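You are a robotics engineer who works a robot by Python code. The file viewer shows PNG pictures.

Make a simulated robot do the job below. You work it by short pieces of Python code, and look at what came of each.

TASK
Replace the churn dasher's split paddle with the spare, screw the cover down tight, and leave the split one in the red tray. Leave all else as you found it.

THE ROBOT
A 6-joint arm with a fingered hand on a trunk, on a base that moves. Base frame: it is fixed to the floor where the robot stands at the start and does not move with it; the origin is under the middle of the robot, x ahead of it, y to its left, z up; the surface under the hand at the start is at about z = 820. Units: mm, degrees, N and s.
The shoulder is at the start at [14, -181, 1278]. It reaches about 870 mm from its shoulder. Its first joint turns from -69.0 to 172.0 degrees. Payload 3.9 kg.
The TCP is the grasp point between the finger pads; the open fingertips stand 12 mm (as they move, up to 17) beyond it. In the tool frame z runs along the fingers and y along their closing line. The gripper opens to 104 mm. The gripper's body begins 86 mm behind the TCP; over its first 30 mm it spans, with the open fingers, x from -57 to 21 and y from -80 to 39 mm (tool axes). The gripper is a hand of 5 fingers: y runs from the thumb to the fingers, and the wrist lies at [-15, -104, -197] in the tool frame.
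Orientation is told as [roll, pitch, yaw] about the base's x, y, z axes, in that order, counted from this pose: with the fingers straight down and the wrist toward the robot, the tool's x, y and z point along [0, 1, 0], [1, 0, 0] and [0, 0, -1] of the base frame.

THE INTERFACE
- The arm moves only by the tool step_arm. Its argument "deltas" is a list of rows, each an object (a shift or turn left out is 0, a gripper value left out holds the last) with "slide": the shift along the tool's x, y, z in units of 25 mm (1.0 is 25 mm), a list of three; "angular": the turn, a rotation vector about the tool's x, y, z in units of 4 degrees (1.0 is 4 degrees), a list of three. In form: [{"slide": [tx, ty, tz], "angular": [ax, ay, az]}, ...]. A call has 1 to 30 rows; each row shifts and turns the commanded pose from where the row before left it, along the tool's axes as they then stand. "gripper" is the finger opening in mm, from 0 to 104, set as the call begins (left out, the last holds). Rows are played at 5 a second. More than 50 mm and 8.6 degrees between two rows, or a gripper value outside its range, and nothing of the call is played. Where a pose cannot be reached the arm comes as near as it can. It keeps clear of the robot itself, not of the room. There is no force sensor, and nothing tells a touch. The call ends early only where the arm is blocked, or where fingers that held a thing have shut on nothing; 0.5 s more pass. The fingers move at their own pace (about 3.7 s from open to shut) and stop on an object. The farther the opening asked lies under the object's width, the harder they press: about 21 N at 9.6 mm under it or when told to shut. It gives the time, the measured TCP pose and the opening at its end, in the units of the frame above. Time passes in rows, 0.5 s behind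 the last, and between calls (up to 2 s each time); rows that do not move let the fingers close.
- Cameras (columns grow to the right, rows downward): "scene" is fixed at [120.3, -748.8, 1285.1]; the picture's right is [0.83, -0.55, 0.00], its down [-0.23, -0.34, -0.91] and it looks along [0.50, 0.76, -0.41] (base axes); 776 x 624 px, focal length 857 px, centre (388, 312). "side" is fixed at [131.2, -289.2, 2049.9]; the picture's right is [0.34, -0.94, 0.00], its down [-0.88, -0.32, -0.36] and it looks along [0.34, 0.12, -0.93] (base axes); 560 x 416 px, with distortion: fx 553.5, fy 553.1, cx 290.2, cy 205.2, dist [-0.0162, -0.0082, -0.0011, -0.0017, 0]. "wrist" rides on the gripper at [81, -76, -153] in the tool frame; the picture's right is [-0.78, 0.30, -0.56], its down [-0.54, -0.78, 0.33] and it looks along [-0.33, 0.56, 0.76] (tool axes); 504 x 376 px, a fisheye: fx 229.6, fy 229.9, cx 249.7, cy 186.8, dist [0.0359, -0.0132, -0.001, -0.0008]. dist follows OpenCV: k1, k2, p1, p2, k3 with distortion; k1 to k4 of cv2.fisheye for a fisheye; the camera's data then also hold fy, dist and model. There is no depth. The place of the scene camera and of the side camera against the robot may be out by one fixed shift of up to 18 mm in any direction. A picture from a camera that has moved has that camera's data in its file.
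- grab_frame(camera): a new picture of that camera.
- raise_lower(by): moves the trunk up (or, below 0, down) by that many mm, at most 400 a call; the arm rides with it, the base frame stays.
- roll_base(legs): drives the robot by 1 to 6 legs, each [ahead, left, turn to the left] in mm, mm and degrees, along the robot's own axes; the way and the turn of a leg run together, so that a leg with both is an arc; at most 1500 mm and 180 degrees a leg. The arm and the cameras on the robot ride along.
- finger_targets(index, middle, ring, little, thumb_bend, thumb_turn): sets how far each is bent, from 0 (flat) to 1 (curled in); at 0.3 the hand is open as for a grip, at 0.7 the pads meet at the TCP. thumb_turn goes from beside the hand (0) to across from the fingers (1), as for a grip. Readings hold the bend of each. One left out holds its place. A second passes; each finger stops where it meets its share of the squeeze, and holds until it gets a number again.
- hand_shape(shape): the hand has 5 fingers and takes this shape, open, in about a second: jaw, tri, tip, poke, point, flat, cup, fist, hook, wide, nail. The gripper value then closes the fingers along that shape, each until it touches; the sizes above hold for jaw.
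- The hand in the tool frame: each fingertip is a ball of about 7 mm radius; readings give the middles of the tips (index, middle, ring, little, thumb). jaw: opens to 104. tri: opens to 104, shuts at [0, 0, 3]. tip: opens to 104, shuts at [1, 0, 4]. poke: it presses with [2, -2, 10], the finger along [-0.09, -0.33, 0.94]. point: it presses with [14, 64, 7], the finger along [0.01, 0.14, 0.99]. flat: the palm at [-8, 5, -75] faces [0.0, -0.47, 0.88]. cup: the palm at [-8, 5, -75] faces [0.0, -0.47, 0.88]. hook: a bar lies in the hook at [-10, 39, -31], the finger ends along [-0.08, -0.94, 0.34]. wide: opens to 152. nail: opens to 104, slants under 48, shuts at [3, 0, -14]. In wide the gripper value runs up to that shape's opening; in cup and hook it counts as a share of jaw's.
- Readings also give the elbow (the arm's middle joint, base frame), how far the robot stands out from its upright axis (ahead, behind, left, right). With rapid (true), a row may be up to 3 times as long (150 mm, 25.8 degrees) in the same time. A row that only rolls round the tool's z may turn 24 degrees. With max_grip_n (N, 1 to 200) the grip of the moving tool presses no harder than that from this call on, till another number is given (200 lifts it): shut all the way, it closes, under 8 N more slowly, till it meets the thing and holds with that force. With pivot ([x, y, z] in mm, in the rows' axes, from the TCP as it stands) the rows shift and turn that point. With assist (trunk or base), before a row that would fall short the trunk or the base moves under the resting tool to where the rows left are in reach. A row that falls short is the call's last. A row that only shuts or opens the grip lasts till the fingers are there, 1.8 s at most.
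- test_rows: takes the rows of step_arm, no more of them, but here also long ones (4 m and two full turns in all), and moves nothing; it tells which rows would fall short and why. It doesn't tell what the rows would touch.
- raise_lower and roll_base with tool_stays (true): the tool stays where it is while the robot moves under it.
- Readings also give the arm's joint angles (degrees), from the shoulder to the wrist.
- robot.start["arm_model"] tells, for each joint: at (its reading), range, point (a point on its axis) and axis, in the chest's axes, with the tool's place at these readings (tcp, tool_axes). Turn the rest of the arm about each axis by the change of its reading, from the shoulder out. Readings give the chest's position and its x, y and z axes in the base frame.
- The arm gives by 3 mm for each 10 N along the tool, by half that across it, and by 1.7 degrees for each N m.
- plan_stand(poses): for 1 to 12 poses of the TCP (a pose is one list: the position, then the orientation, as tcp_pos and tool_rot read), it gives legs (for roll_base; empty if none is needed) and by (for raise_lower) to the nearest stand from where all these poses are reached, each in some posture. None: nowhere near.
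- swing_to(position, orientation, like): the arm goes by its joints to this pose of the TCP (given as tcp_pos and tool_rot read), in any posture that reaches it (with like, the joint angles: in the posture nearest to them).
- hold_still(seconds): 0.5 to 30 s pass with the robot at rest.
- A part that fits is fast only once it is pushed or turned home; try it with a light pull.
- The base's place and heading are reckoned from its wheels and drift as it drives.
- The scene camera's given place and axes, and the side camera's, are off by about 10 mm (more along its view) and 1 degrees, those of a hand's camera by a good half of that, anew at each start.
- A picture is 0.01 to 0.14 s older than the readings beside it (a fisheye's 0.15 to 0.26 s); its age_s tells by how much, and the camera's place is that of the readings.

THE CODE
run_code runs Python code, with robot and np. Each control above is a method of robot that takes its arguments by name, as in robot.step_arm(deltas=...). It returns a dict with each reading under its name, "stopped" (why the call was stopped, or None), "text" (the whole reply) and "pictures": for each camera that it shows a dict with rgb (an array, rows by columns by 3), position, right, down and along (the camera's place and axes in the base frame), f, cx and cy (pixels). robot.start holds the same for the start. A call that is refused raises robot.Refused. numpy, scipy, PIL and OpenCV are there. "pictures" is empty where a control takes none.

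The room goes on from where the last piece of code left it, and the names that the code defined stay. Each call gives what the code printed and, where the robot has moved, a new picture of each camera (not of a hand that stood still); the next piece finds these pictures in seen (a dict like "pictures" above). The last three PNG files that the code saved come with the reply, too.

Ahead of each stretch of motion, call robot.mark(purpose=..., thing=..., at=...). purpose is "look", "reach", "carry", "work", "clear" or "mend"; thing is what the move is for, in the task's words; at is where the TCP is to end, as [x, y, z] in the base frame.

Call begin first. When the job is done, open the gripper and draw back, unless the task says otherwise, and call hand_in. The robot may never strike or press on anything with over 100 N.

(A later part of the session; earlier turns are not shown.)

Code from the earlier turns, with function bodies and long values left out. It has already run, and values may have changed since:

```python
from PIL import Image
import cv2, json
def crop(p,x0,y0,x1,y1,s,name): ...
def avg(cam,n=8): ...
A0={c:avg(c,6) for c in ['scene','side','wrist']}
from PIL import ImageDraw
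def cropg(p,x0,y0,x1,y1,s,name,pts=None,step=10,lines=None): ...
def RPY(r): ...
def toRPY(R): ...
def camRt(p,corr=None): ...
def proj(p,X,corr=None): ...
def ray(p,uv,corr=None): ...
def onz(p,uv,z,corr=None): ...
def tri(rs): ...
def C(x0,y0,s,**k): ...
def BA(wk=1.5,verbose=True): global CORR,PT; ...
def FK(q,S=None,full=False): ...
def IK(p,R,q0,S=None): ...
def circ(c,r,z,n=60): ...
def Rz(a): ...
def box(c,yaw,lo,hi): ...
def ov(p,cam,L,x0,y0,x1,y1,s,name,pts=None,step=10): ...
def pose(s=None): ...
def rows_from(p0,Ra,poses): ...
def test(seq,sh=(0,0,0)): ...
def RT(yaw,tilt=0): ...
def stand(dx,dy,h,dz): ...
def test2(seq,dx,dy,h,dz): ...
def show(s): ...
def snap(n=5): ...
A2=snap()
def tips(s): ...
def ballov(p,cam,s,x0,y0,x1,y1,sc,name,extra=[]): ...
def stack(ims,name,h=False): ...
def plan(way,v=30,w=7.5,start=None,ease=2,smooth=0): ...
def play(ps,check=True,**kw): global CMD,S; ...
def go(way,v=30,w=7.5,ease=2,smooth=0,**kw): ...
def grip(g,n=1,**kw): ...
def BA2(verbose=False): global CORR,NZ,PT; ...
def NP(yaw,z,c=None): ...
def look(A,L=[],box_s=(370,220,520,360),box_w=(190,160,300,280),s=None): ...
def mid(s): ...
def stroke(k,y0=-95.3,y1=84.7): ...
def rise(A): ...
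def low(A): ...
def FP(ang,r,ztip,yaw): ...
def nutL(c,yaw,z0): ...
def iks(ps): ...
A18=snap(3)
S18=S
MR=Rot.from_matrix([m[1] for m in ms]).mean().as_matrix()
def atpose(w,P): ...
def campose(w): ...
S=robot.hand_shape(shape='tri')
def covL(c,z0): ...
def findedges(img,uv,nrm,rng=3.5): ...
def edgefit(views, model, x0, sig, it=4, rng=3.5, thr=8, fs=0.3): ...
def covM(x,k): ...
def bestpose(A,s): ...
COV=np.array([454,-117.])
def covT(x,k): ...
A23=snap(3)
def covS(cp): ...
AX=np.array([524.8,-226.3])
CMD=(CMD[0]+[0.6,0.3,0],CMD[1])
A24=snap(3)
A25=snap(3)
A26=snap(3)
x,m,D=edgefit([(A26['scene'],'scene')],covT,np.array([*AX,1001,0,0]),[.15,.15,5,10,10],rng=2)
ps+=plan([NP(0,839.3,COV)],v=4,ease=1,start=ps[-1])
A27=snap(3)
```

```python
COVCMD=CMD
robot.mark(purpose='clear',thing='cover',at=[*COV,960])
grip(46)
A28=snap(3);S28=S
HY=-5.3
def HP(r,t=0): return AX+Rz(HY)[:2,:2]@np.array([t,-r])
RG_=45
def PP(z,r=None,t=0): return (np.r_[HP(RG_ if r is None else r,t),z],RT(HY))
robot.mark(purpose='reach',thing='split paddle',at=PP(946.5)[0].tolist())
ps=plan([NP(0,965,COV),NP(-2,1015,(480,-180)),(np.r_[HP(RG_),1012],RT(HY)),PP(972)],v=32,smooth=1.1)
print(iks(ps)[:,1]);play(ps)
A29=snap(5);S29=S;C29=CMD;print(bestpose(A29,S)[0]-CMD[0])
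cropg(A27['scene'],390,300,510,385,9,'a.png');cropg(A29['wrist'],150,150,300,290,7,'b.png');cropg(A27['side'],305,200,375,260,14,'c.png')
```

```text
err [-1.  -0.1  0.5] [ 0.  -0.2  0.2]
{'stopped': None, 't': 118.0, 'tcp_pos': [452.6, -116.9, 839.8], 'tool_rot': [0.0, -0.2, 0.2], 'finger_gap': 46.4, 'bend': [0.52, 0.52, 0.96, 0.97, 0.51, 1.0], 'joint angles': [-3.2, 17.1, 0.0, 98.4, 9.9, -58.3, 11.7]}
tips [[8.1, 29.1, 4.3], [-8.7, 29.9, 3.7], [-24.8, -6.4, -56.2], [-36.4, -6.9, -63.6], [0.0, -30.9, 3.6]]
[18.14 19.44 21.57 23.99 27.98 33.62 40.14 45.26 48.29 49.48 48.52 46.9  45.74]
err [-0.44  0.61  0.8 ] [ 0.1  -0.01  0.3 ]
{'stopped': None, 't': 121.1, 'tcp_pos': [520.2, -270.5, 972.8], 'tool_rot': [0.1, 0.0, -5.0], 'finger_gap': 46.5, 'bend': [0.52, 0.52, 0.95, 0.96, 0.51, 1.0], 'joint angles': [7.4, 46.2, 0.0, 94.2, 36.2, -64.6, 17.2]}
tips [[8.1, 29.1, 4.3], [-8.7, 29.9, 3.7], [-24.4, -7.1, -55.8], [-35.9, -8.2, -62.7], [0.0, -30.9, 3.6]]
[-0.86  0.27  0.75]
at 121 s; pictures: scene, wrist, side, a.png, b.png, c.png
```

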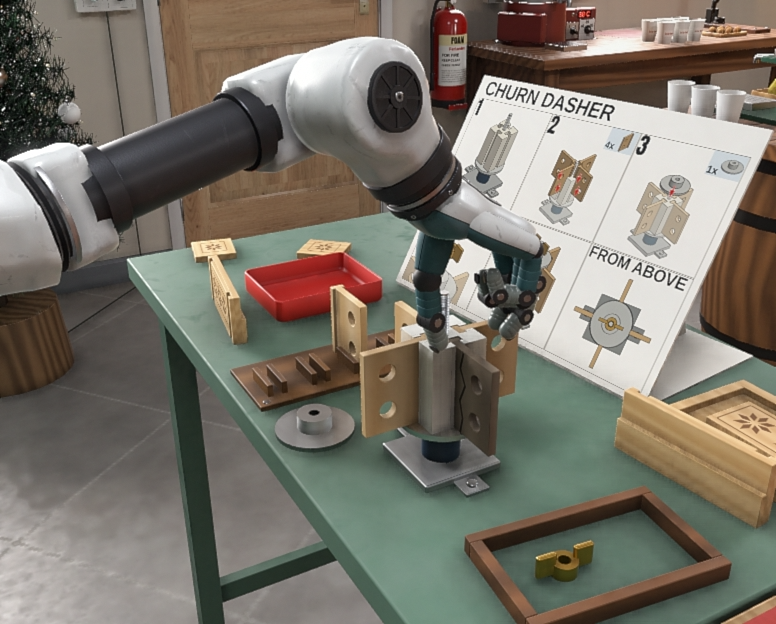

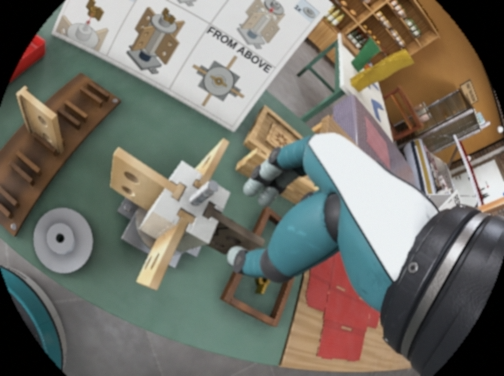

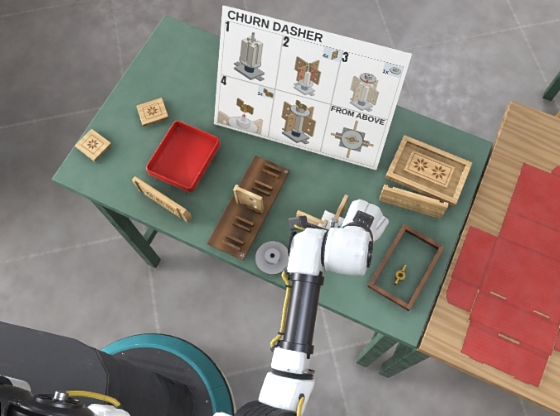

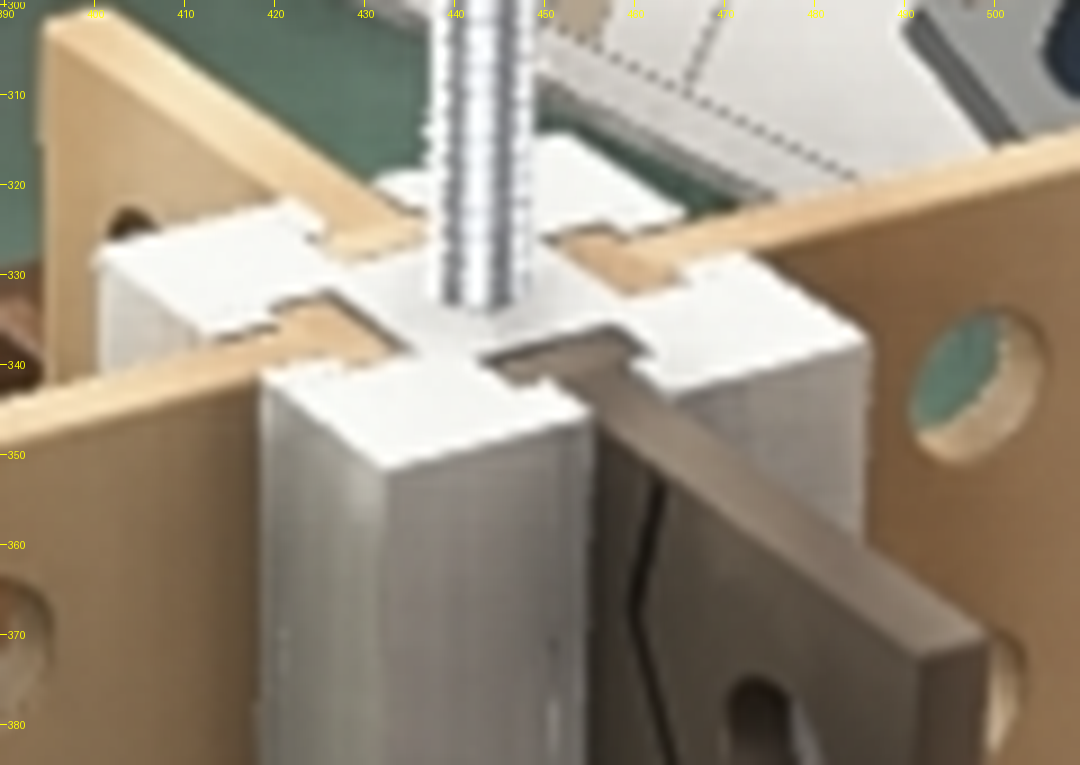

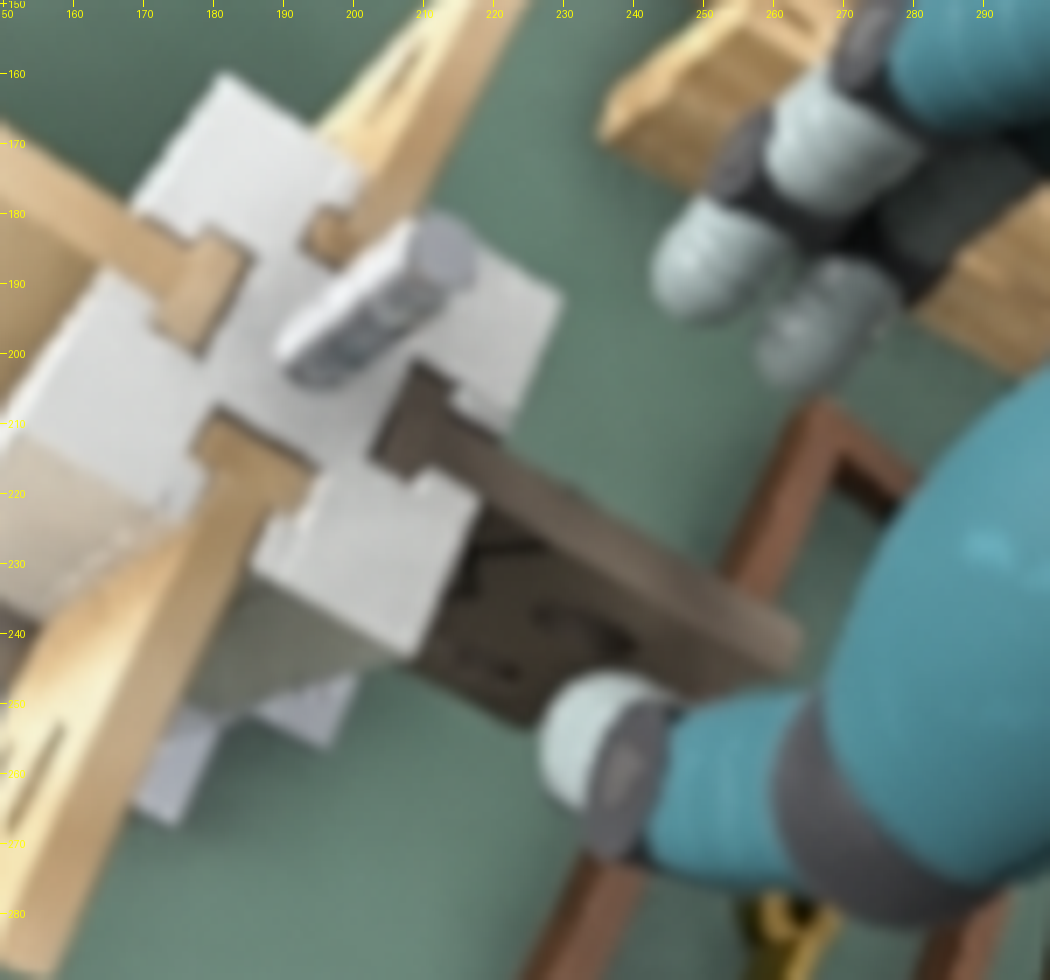

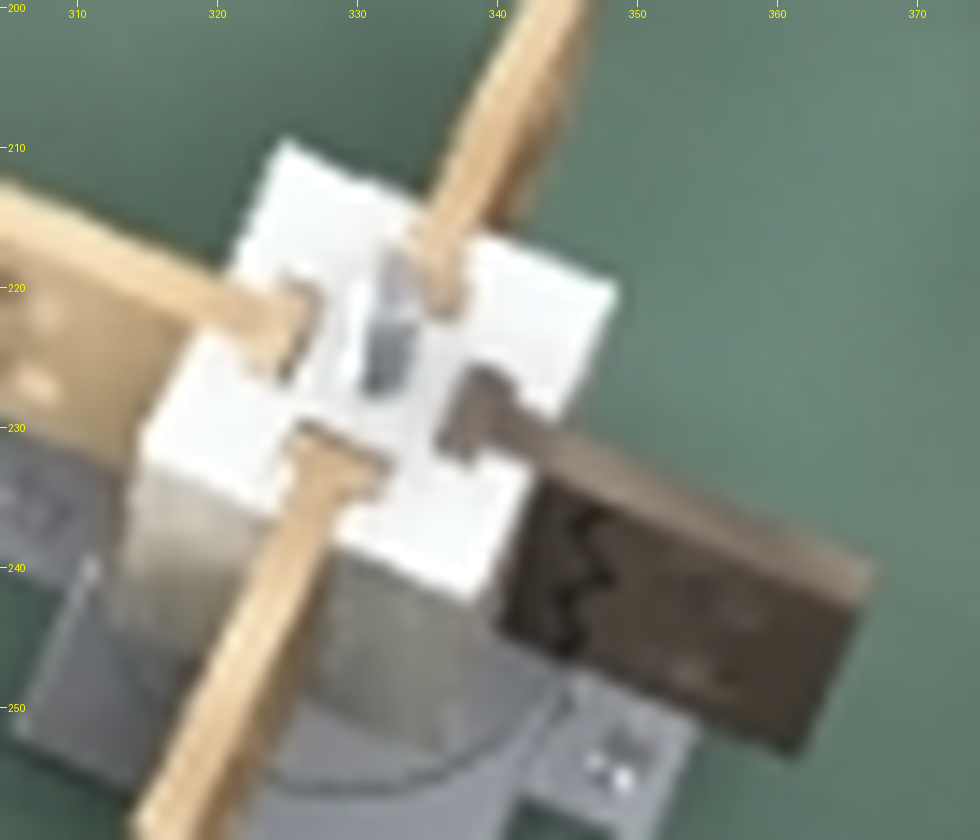

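```python
def rect(p,cam,o,ex,ey,xr,yr,s=8,grid=10,lines=None):
    xs=np.arange(xr[0],xr[1],1/s)+.5/s;ys=np.arange(yr[1],yr[0],-1/s)-.5/s;Xg,Yg=np.meshgrid(xs,ys)
    uv=proj(p,np.array(o)+Xg.reshape(-1,1)*ex+Yg.reshape(-1,1)*ey,CORR[cam]).astype(np.float32)
    im=Image.fromarray(cv2.remap(p['rgb'],uv[:,0].reshape(Xg.shape),uv[:,1].reshape(Xg.shape),cv2.INTER_CUBIC));d=ImageDraw.Draw(im)
    for x in range(int(np.ceil(xr[0]/grid))*grid,xr[1],grid):
        d.text(((x-xr[0])*s-5,0),str(x),fill=(255,255,0))
        for y in range(int(np.ceil(yr[0]/grid))*grid,yr[1],grid):
            X=(x-xr[0])*s;Y=(yr[1]-y)*s;d.line([(X-3,Y),(X+3,Y)],fill=(0,0,255));d.line([(X,Y-3),(X,Y+3)],fill=(0,0,255));d.text((0,Y-5),str(y),fill=(255,255,0))
    for L in lines or []: d.line([((q[0]-xr[0])*s,(yr[1]-q[1])*s) for q in L],fill=(255,0,0))
    return im
H=Rz(HY)
w29=atpose(A29['wrist'],C29)
stack([rect(p,c,[*AX,951.5],H[:,0],H[:,1],(-30,30),(-85,30),s=8) for p,c in[(w29,'wrist'),(A27['scene'],'scene'),(A27['side'],'side')]],'a.png',h=True)
stack([rect(p,c,np.r_[AX,0]-4*H[:,0],-H[:,1],np.array([0,0,1.]),(10,90),(860,960),s=8) for p,c in[(atpose(A18['wrist'],bestpose(A18,S18)),'wrist'),(A27['scene'],'scene')]],'b.png',h=True)
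SPc=(PT['so']+PT['sr'])/2
stack([rect(p,c,np.r_[SPc[:2],0]-4*H[:,0],-H[:,1],np.array([0,0,1.]),(-45,45),(820,920),s=7) for p,c in[(atpose(A28['wrist'],bestpose(A28,S28)),'wrist'),(A29['scene'],'scene')]],'c.png',h=True)
```

```text
at 121 s; pictures: a.png, b.png, c.png
```

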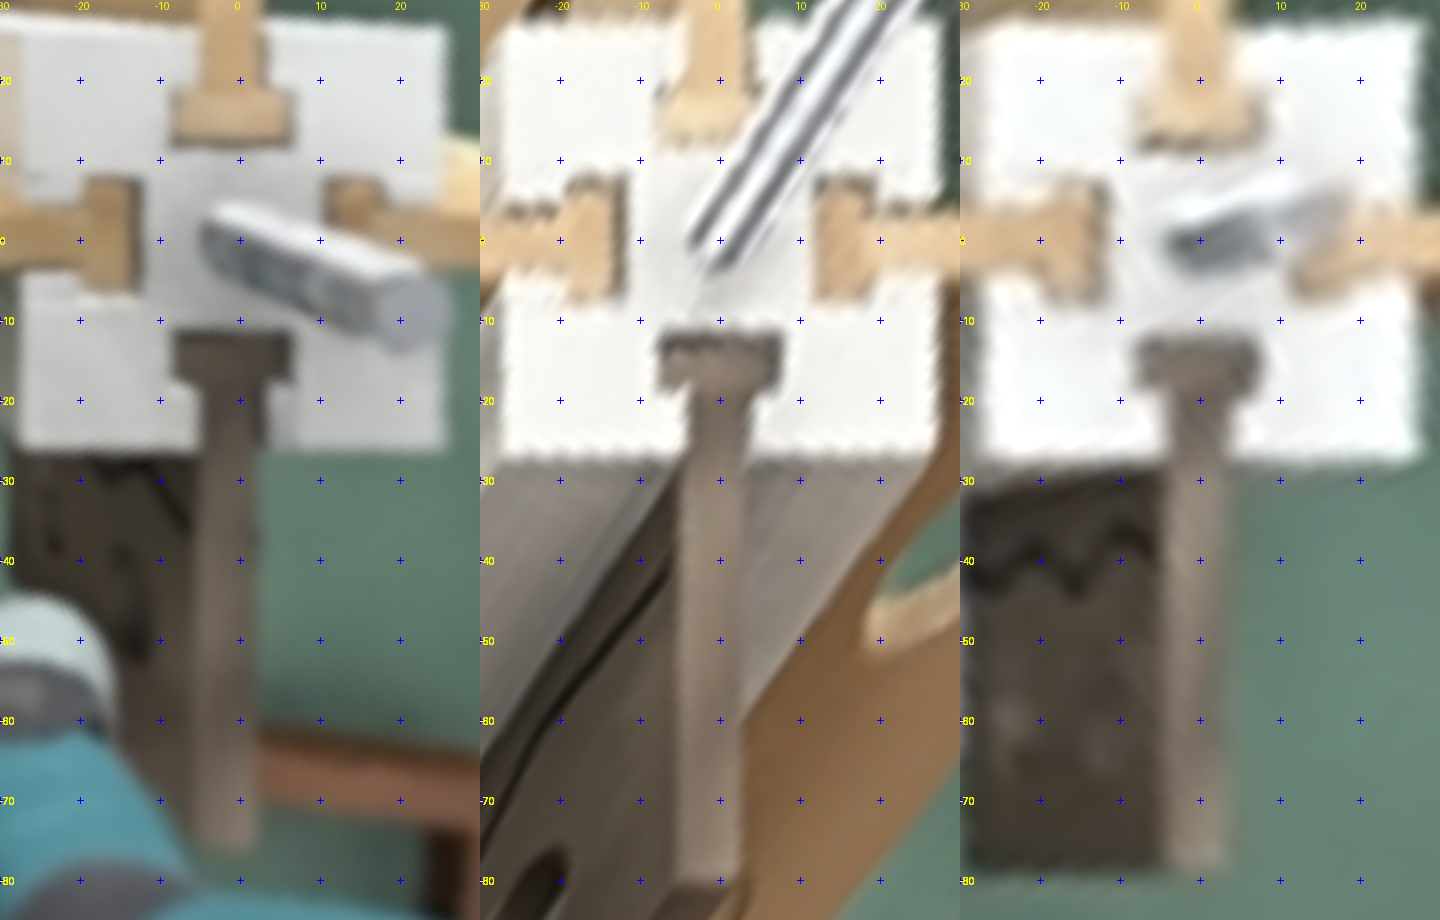

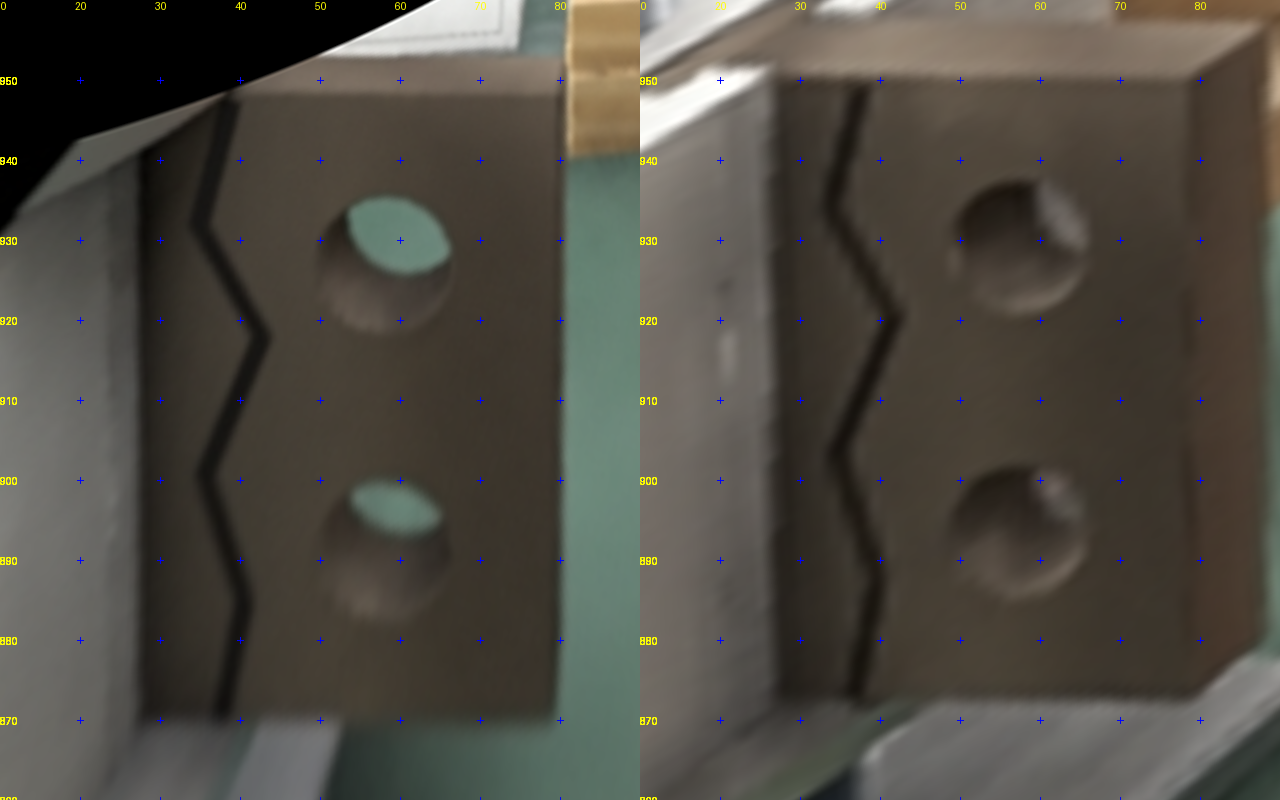

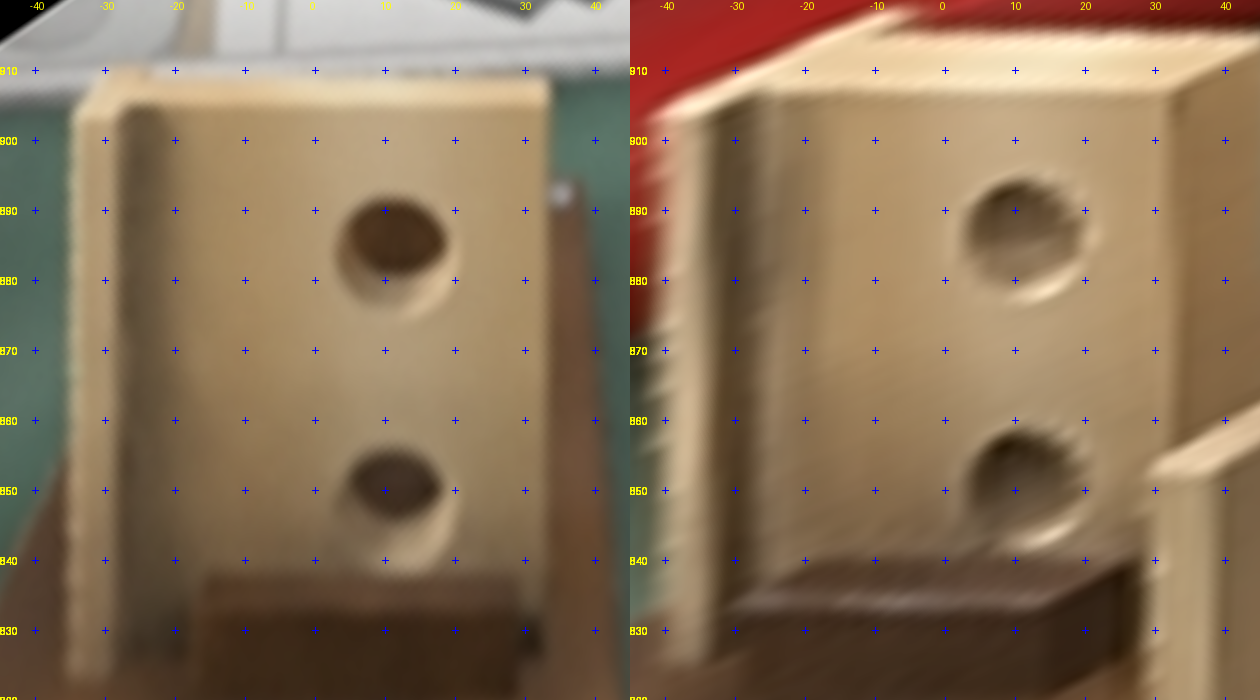

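```python
RG_=47
go([PP(946)],v=8,gripper=28)
play([CMD]*10,gripper=0,max_grip_n=15)
A30=snap(4);S30=S;C30=CMD;print(bestpose(A30,S)[0]-CMD[0])
A30['wrist']=atpose(A30['wrist'],pose())
look(A30,box_s=(410,280,540,400),box_w=(180,160,310,290))
```

```text
err [-0.66  0.7  -0.3 ] [ 0.1  -0.01  0.2 ]
{'stopped': None, 't': 122.6, 'tcp_pos': [519.8, -272.4, 945.7], 'tool_rot': [0.1, 0.0, -5.1], 'finger_gap': 25.5, 'bend': [0.59, 0.59, 0.95, 0.96, 0.6, 1.0], 'joint angles': [7.5, 43.4, 0.0, 90.5, 34.4, -61.9, 14.8]}
tips [[7.4, 21.3, 4.2], [-8.7, 20.7, 4.6], [-25.3, -6.6, -55.0], [-36.8, -7.9, -60.7], [0.1, -22.5, 3.4]]
err [ 0.44 -0.3  -0.6 ] [ 0.29 -0.13  0.1 ]
{'stopped': None, 't': 125.8, 'tcp_pos': [520.9, -273.4, 945.4], 'tool_rot': [0.3, -0.1, -5.2], 'finger_gap': 1.0, 'bend': [0.67, 0.7, 1.0, 1.0, 0.68, 1.0], 'joint angles': [7.6, 43.4, 0.0, 90.5, 34.4, -61.7, 14.9]}
tips [[10.2, 6.8, 4.6], [-8.2, 7.9, 4.6], [-25.4, -4.5, -64.4], [-36.4, -4.7, -70.1], [1.7, -11.1, 3.3]]
[ 0.83 -0.48  0.03]
at 126 s; pictures: scene, wrist, side, a.png, b.png
```

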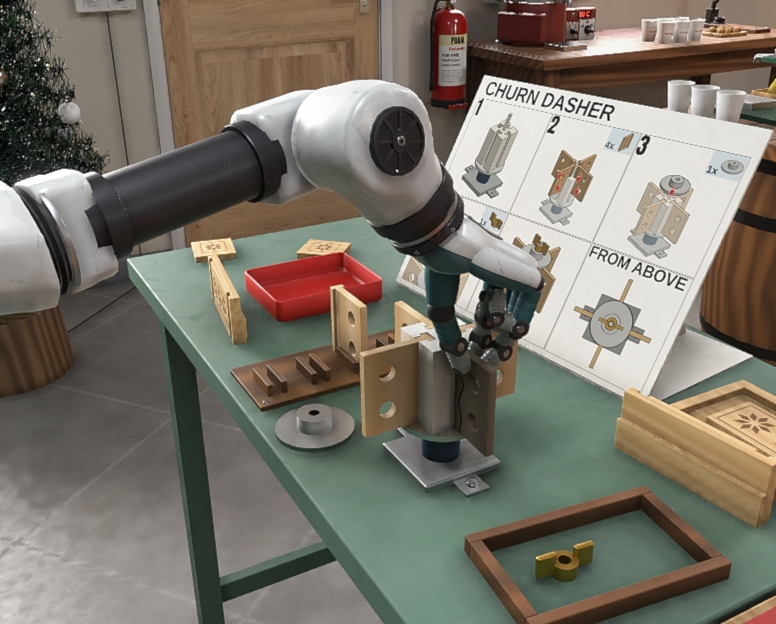

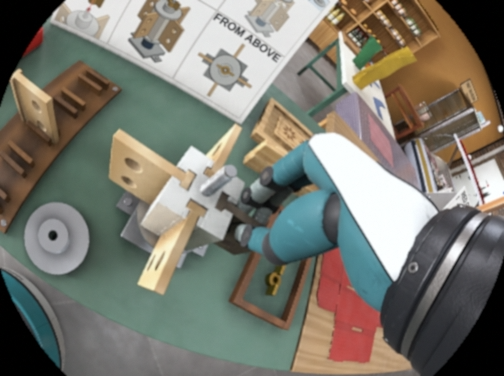

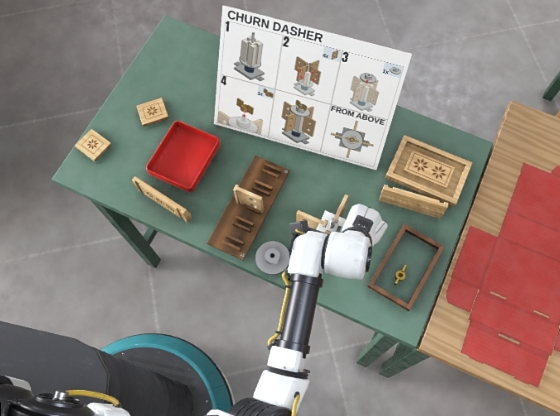

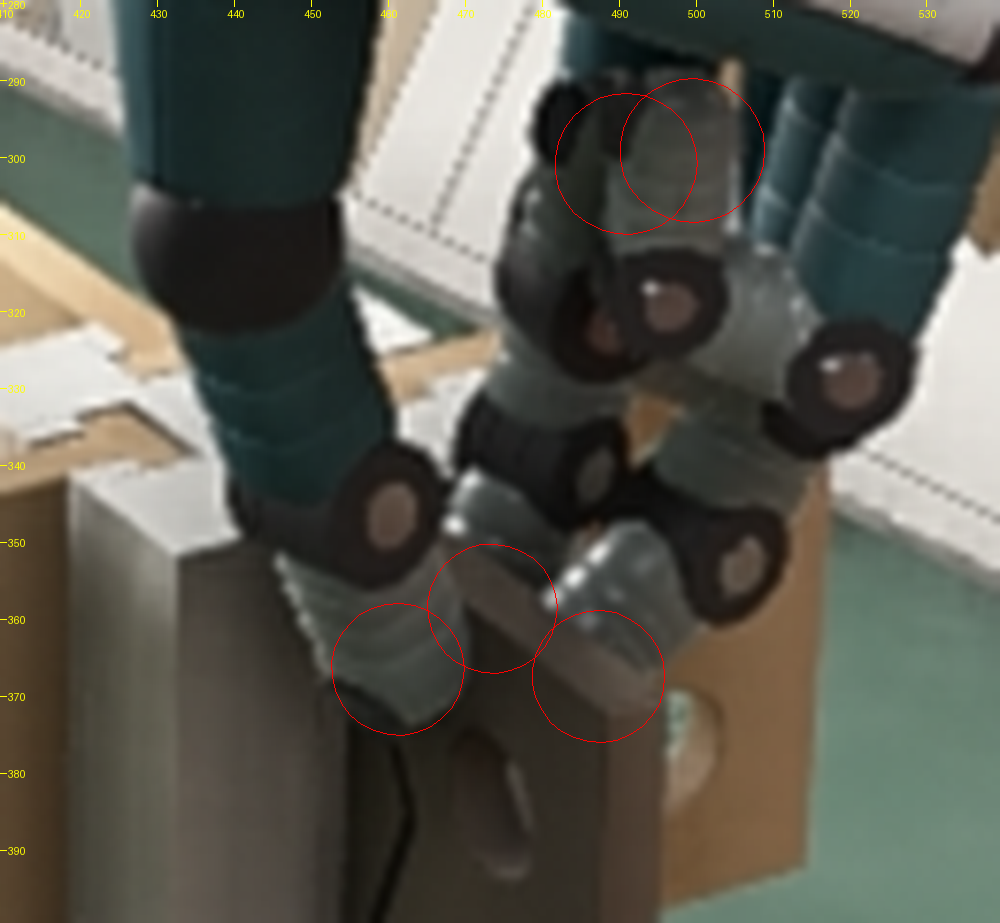

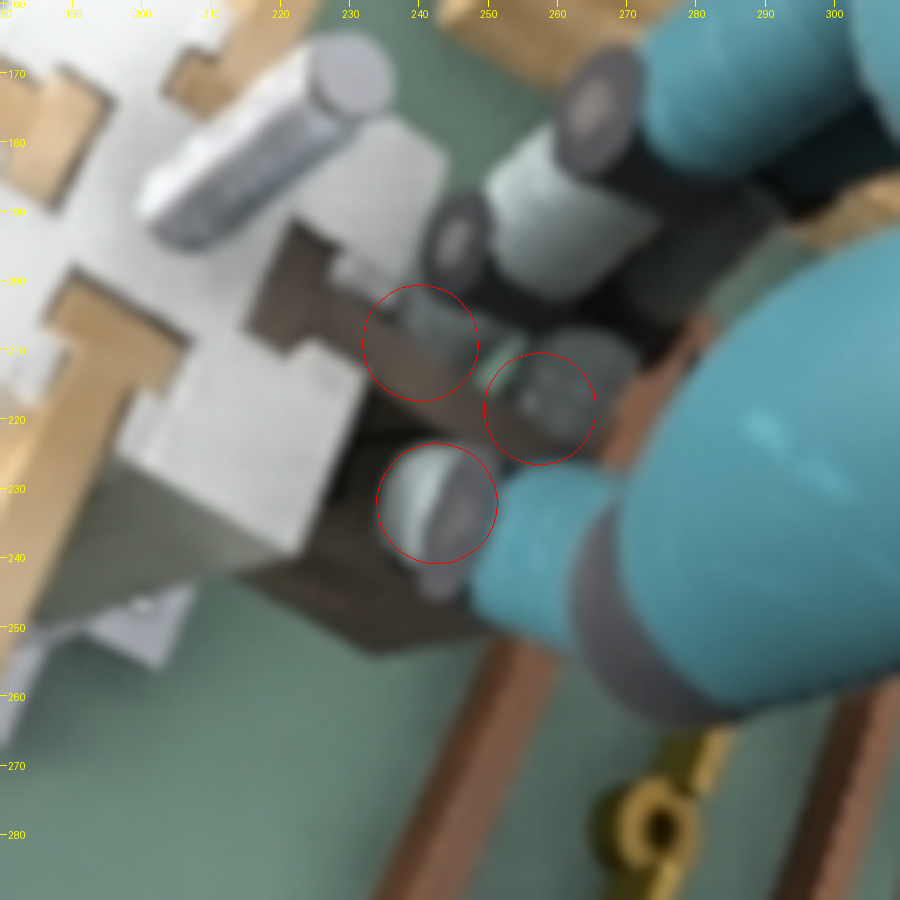

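```python
TRAY=np.array([615,172.])
robot.mark(purpose='carry',thing='split paddle',at=[590,160,885])
def PQ(z,r,t,yaw): return (np.r_[HP(r,t),z],RT(yaw))
go([PQ(949,47.3,1.5,HY+1.5),PQ(966,47.3,1.5,HY+1.5)],v=3,w=2,ease=1)
A31=snap(4);S31=S;C31=CMD;print(bestpose(A31,S)[0]-CMD[0])
cropg(A31['scene'],410,290,540,470,6,'a.png');cropg(A31['wrist'],180,170,290,280,9,'b.png')
```

```text
err [ 0.08  0.44 -1.6 ] [-0.01 -0.1  -0.2 ]
{'stopped': None, 't': 127.7, 'tcp_pos': [522.0, -273.1, 964.4], 'tool_rot': [0.0, -0.1, -4.0], 'finger_gap': 0.0, 'bend': [0.68, 0.7, 1.0, 1.0, 0.68, 1.0], 'joint angles': [7.9, 45.6, 0.0, 92.4, 36.7, -63.5, 14.8]}
tips [[10.2, 6.8, 4.6], [-8.8, 6.7, 3.3], [-25.4, -3.3, -65.8], [-36.9, -4.7, -71.3], [1.7, -11.1, 3.3]]
[ 0.32  0.38 -1.2 ]
at 128 s; pictures: scene, wrist, side, a.png, b.png
```

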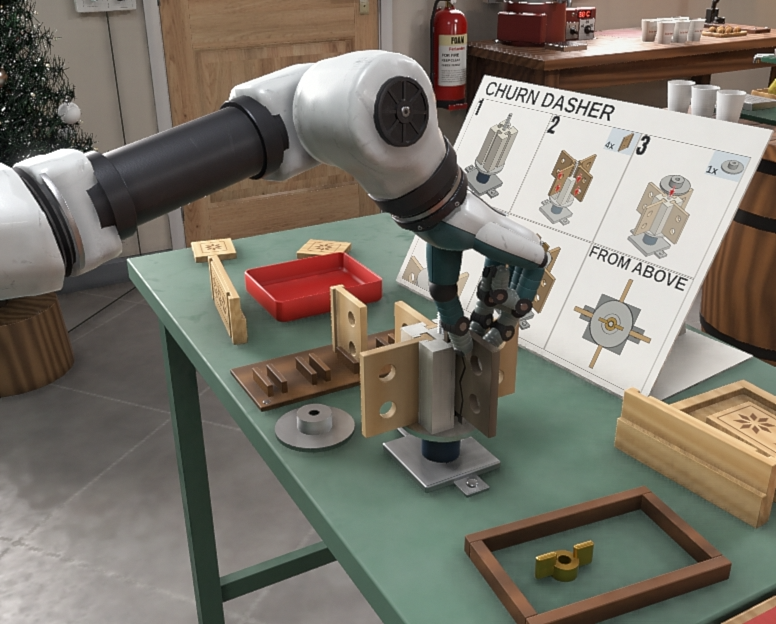

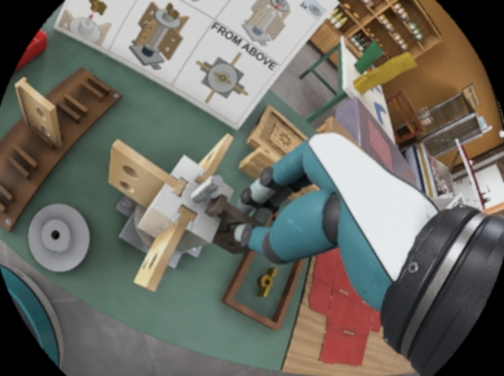

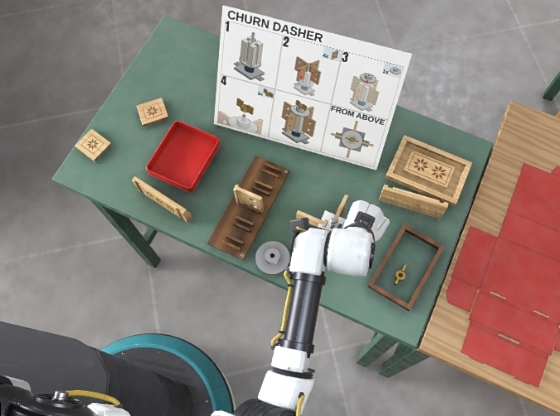

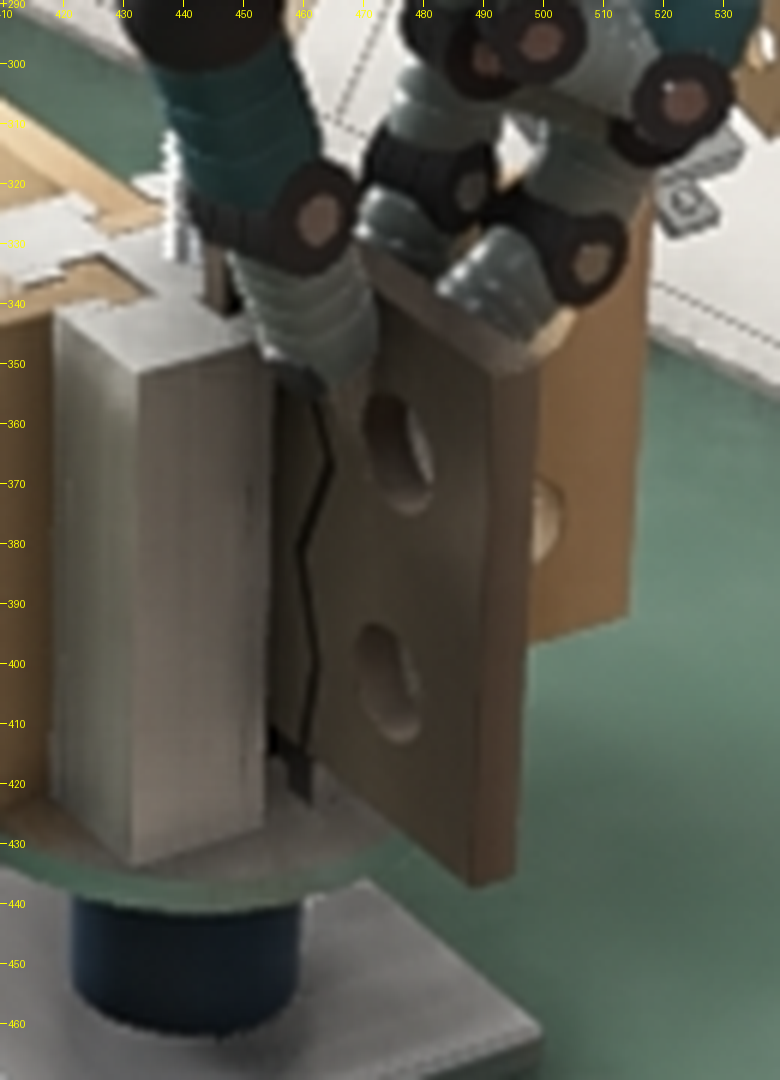

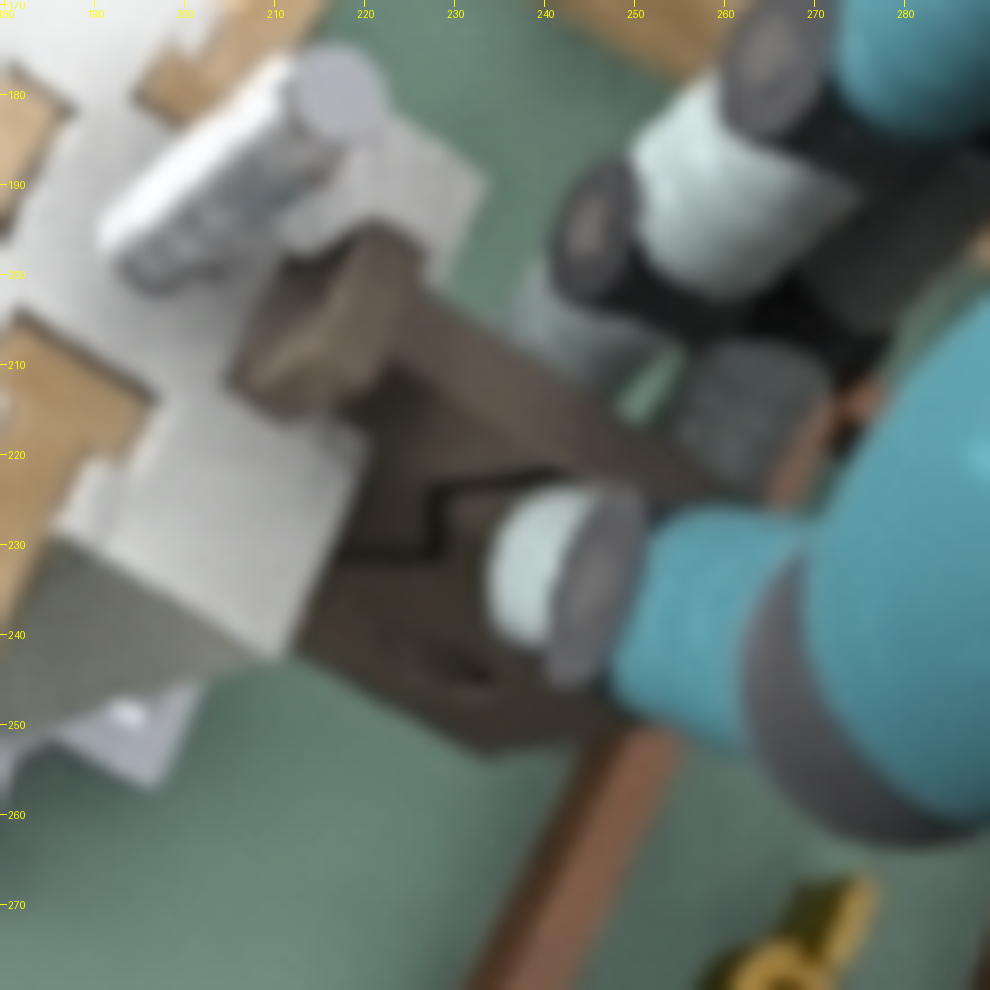

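```python
go([PQ(1036,47.3,1.5,HY+1.5)],v=6,ease=1)
A32=snap(5);S32=S;C32=CMD;print(bestpose(A32,S)[0]-CMD[0])
cropg(A32['scene'],410,220,540,380,7,'a.png');cropg(A32['wrist'],160,175,270,275,10,'b.png')
```

```text
err [-0.72  0.74 -1.  ] [-0.01 -0.1   0.3 ]
{'stopped': None, 't': 130.7, 'tcp_pos': [521.2, -272.8, 1035.0], 'tool_rot': [0.0, -0.1, -3.5], 'finger_gap': 0.0, 'bend': [0.69, 0.7, 1.0, 1.0, 0.68, 1.0], 'joint angles': [9.6, 53.3, 0.0, 99.3, 42.8, -69.9, 19.4]}
tips [[9.8, 4.5, 5.4], [-8.8, 6.7, 3.3], [-25.4, -3.3, -65.8], [-36.9, -4.7, -71.3], [-0.1, -11.2, 3.0]]
[-0.52  0.56 -0.54]
at 131 s; pictures: scene, wrist, side, a.png, b.png
```

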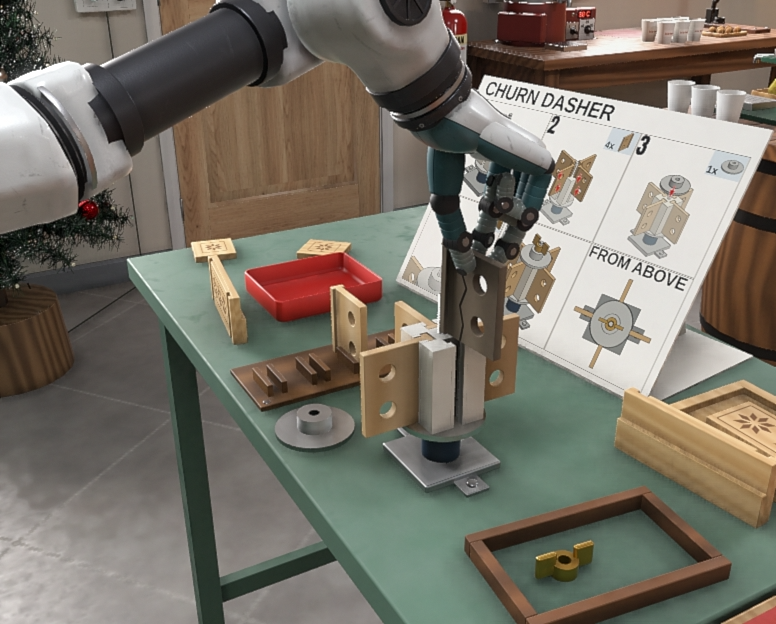

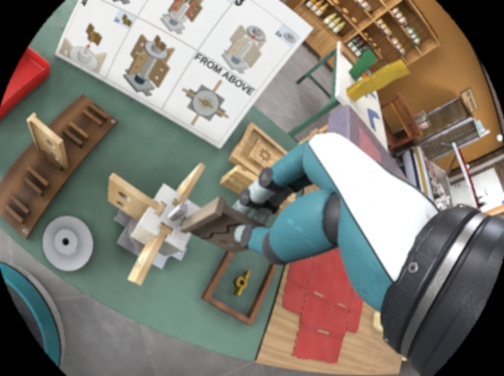

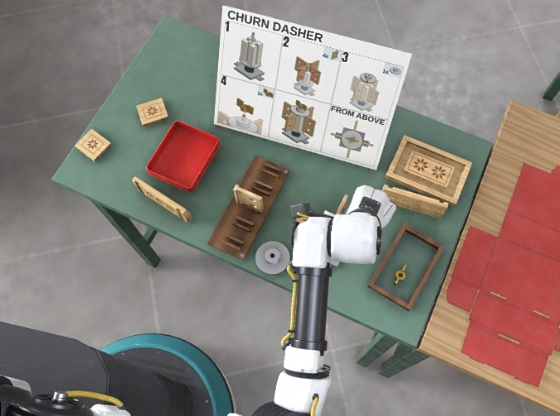

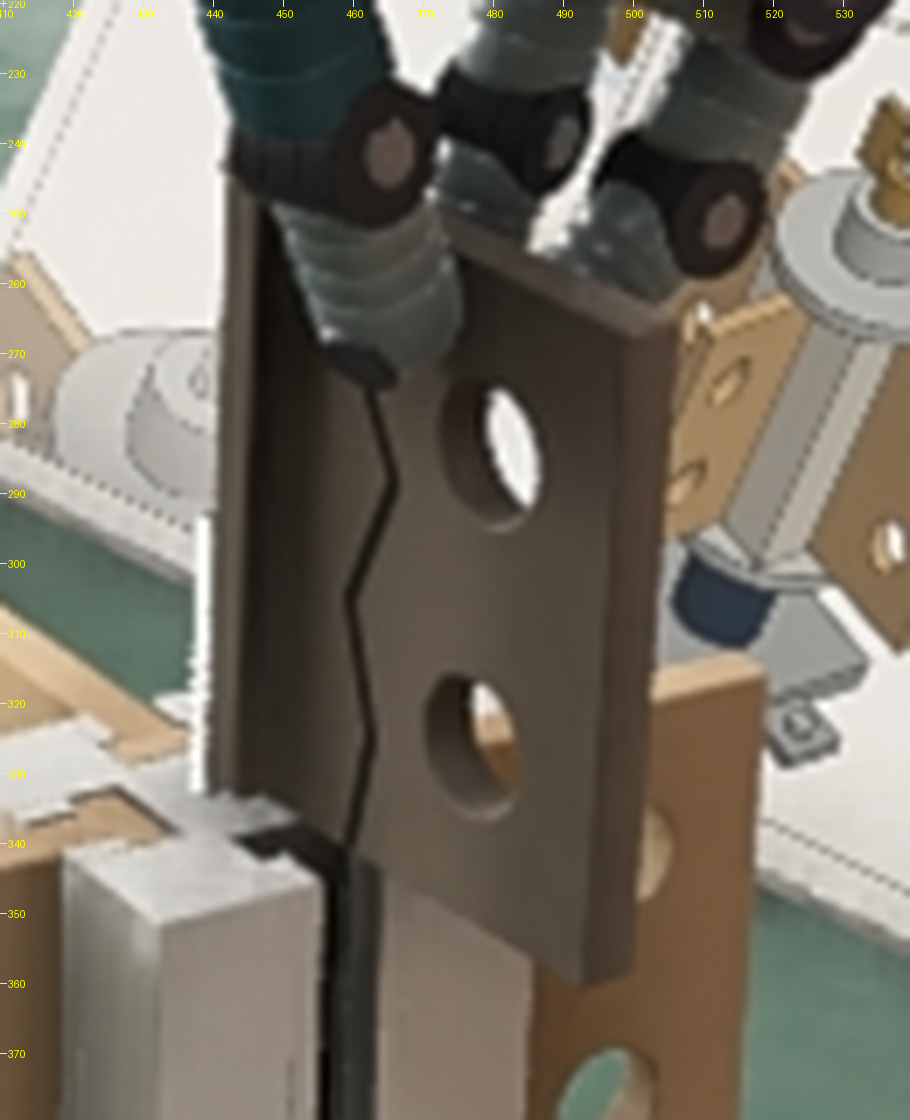

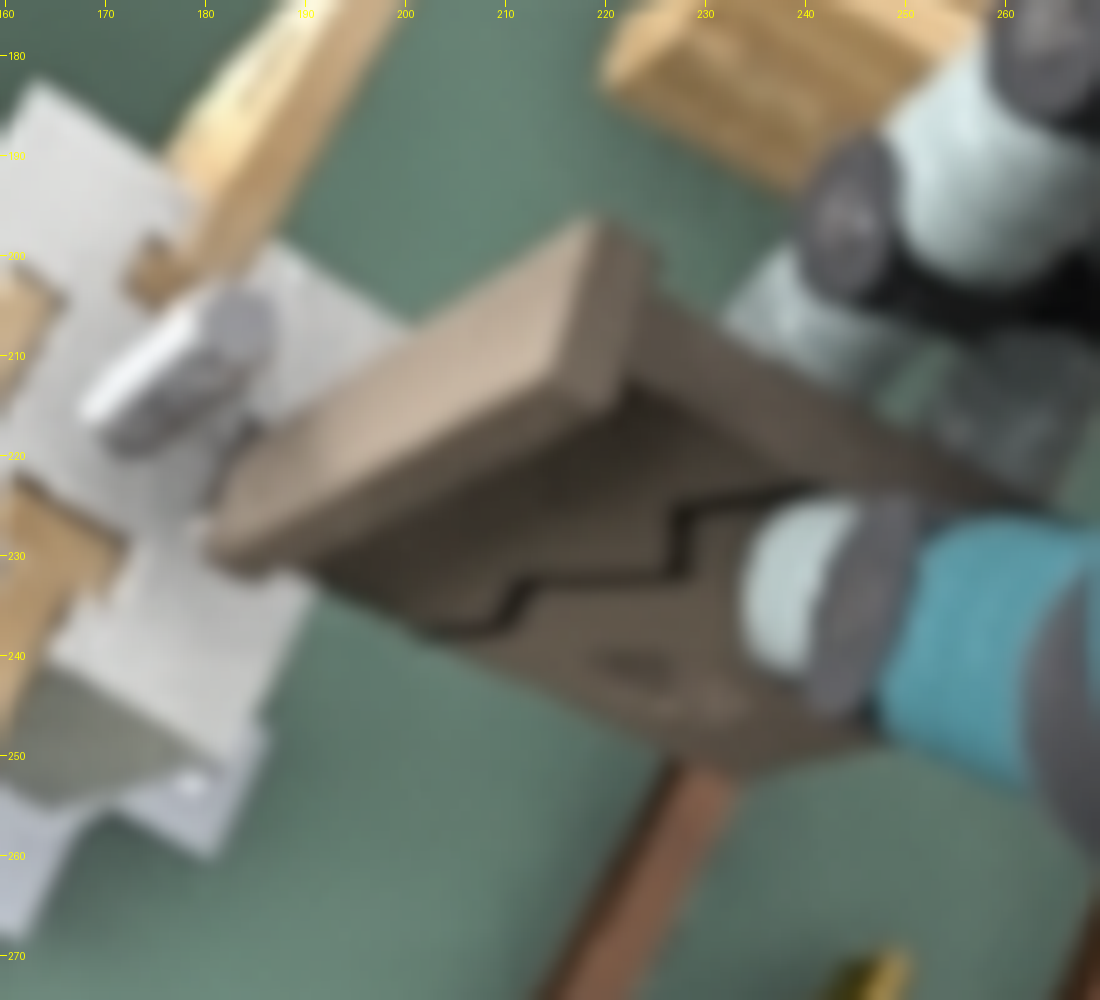

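```python
tr=np.array([tri([ray(A0['scene'],a,CORR['scene']),ray(A0['side'],b,CORR['side'])])[0] for a,b in [((245.5,270.5),(145.8,167.5)),((277,301),(190.5,188)),((381,278.5),(218.5,138.5)),((342.5,252),(175.8,120.5)),((234,297.5),(182.5,210)),((212.5,256.5),(133,177.5))]]);print(tr)
TRAY=tr[:4,:2].mean(0)
stack([rect(p,c,[*TRAY,853],H[:,0],H[:,1],(-160,100),(-130,90),s=2.6,grid=20) for p,c in[(A2['wrist'],'wrist'),(A27['side'],'side')]],'a.png',h=True)
for yw in(0,10,20,30):
    for tl in(15,25):
        u=Rz(yw)[:,0];B=np.r_[TRAY,825]+10*H[:,0]+39*u
        seq=[(np.array([565,-270,1045.]),RT(-3)),(np.array([585,-60,1030.]),RT(yw/2,5)),(B-25*u+[0,0,130],RT(yw,tl)),(B-25*u+[0,0,68],RT(yw,tl)),(B-65*u+[0,0,33],RT(yw,tl)),(B-65*u+[0,0,110],RT(yw,tl))]
        print(yw,tl,robot.test_rows(deltas=rows_from(*CMD,seq))['text'].split('\n')[0][:130],iks(seq)[:,1])
```

```text
[[552.76 237.87 851.49]
 [537.77 116.06 854.9 ]
 [681.47 105.12 854.23]
 [694.52 223.57 851.58]
 [475.19 102.47 879.45]
 [509.9  242.18 879.32]]
0 15 would fall short: row 3, 4, 5, 6 (row 3: the arm would meet the robot's body; short by 96.0 mm and 4.0 degrees; another posture of [ 43.36   9.55 -19.58 -17.15 -18.28 -22.1 ]
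0 25 would fall short: row 3, 4, 5, 6 (row 3: the arm would meet the robot's body; short by 113.0 mm and 9.0 degrees; another posture o [ 43.36   9.55 -19.85 -16.08 -16.26 -22.21]
10 15 would fall short: row 3, 4, 5, 6 (row 3: the arm would meet the robot's body; short by 70.0 mm and 3.0 degrees; no clear posture r [ 43.36  11.48 -17.68 -15.77 -16.4  -19.32]
10 25 would fall short: row 3, 4, 5, 6 (row 3: the arm would meet the robot's body; short by 89.0 mm and 7.0 degrees; no clear posture r [ 43.36  11.48 -18.11 -15.63 -15.94 -19.68]
20 15 would fall short: row 3, 4, 5, 6 (row 3: the arm would meet the robot's body; short by 32.0 mm and 2.0 degrees; no clear posture r [ 43.36  13.4  -15.1  -13.59 -13.36 -15.56]
20 25 would fall short: row 3, 4, 5, 6 (row 3: the arm would meet the robot's body; short by 53.0 mm and 5.0 degrees; another posture of [ 43.36  13.4  -15.03 -13.33 -12.88 -15.3 ]
30 15 every row is in reach [ 43.36  15.27 -12.08 -10.83  -9.58 -11.25]
30 25 would fall short: row 6 (row 6: the arm would meet the robot's body; short by 22.0 mm and 0.0 degrees; another posture of the arm  [ 43.36  15.27 -11.11  -9.68  -8.09  -9.97]
at 131 s; pictures: scene, wrist, side, a.png
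```

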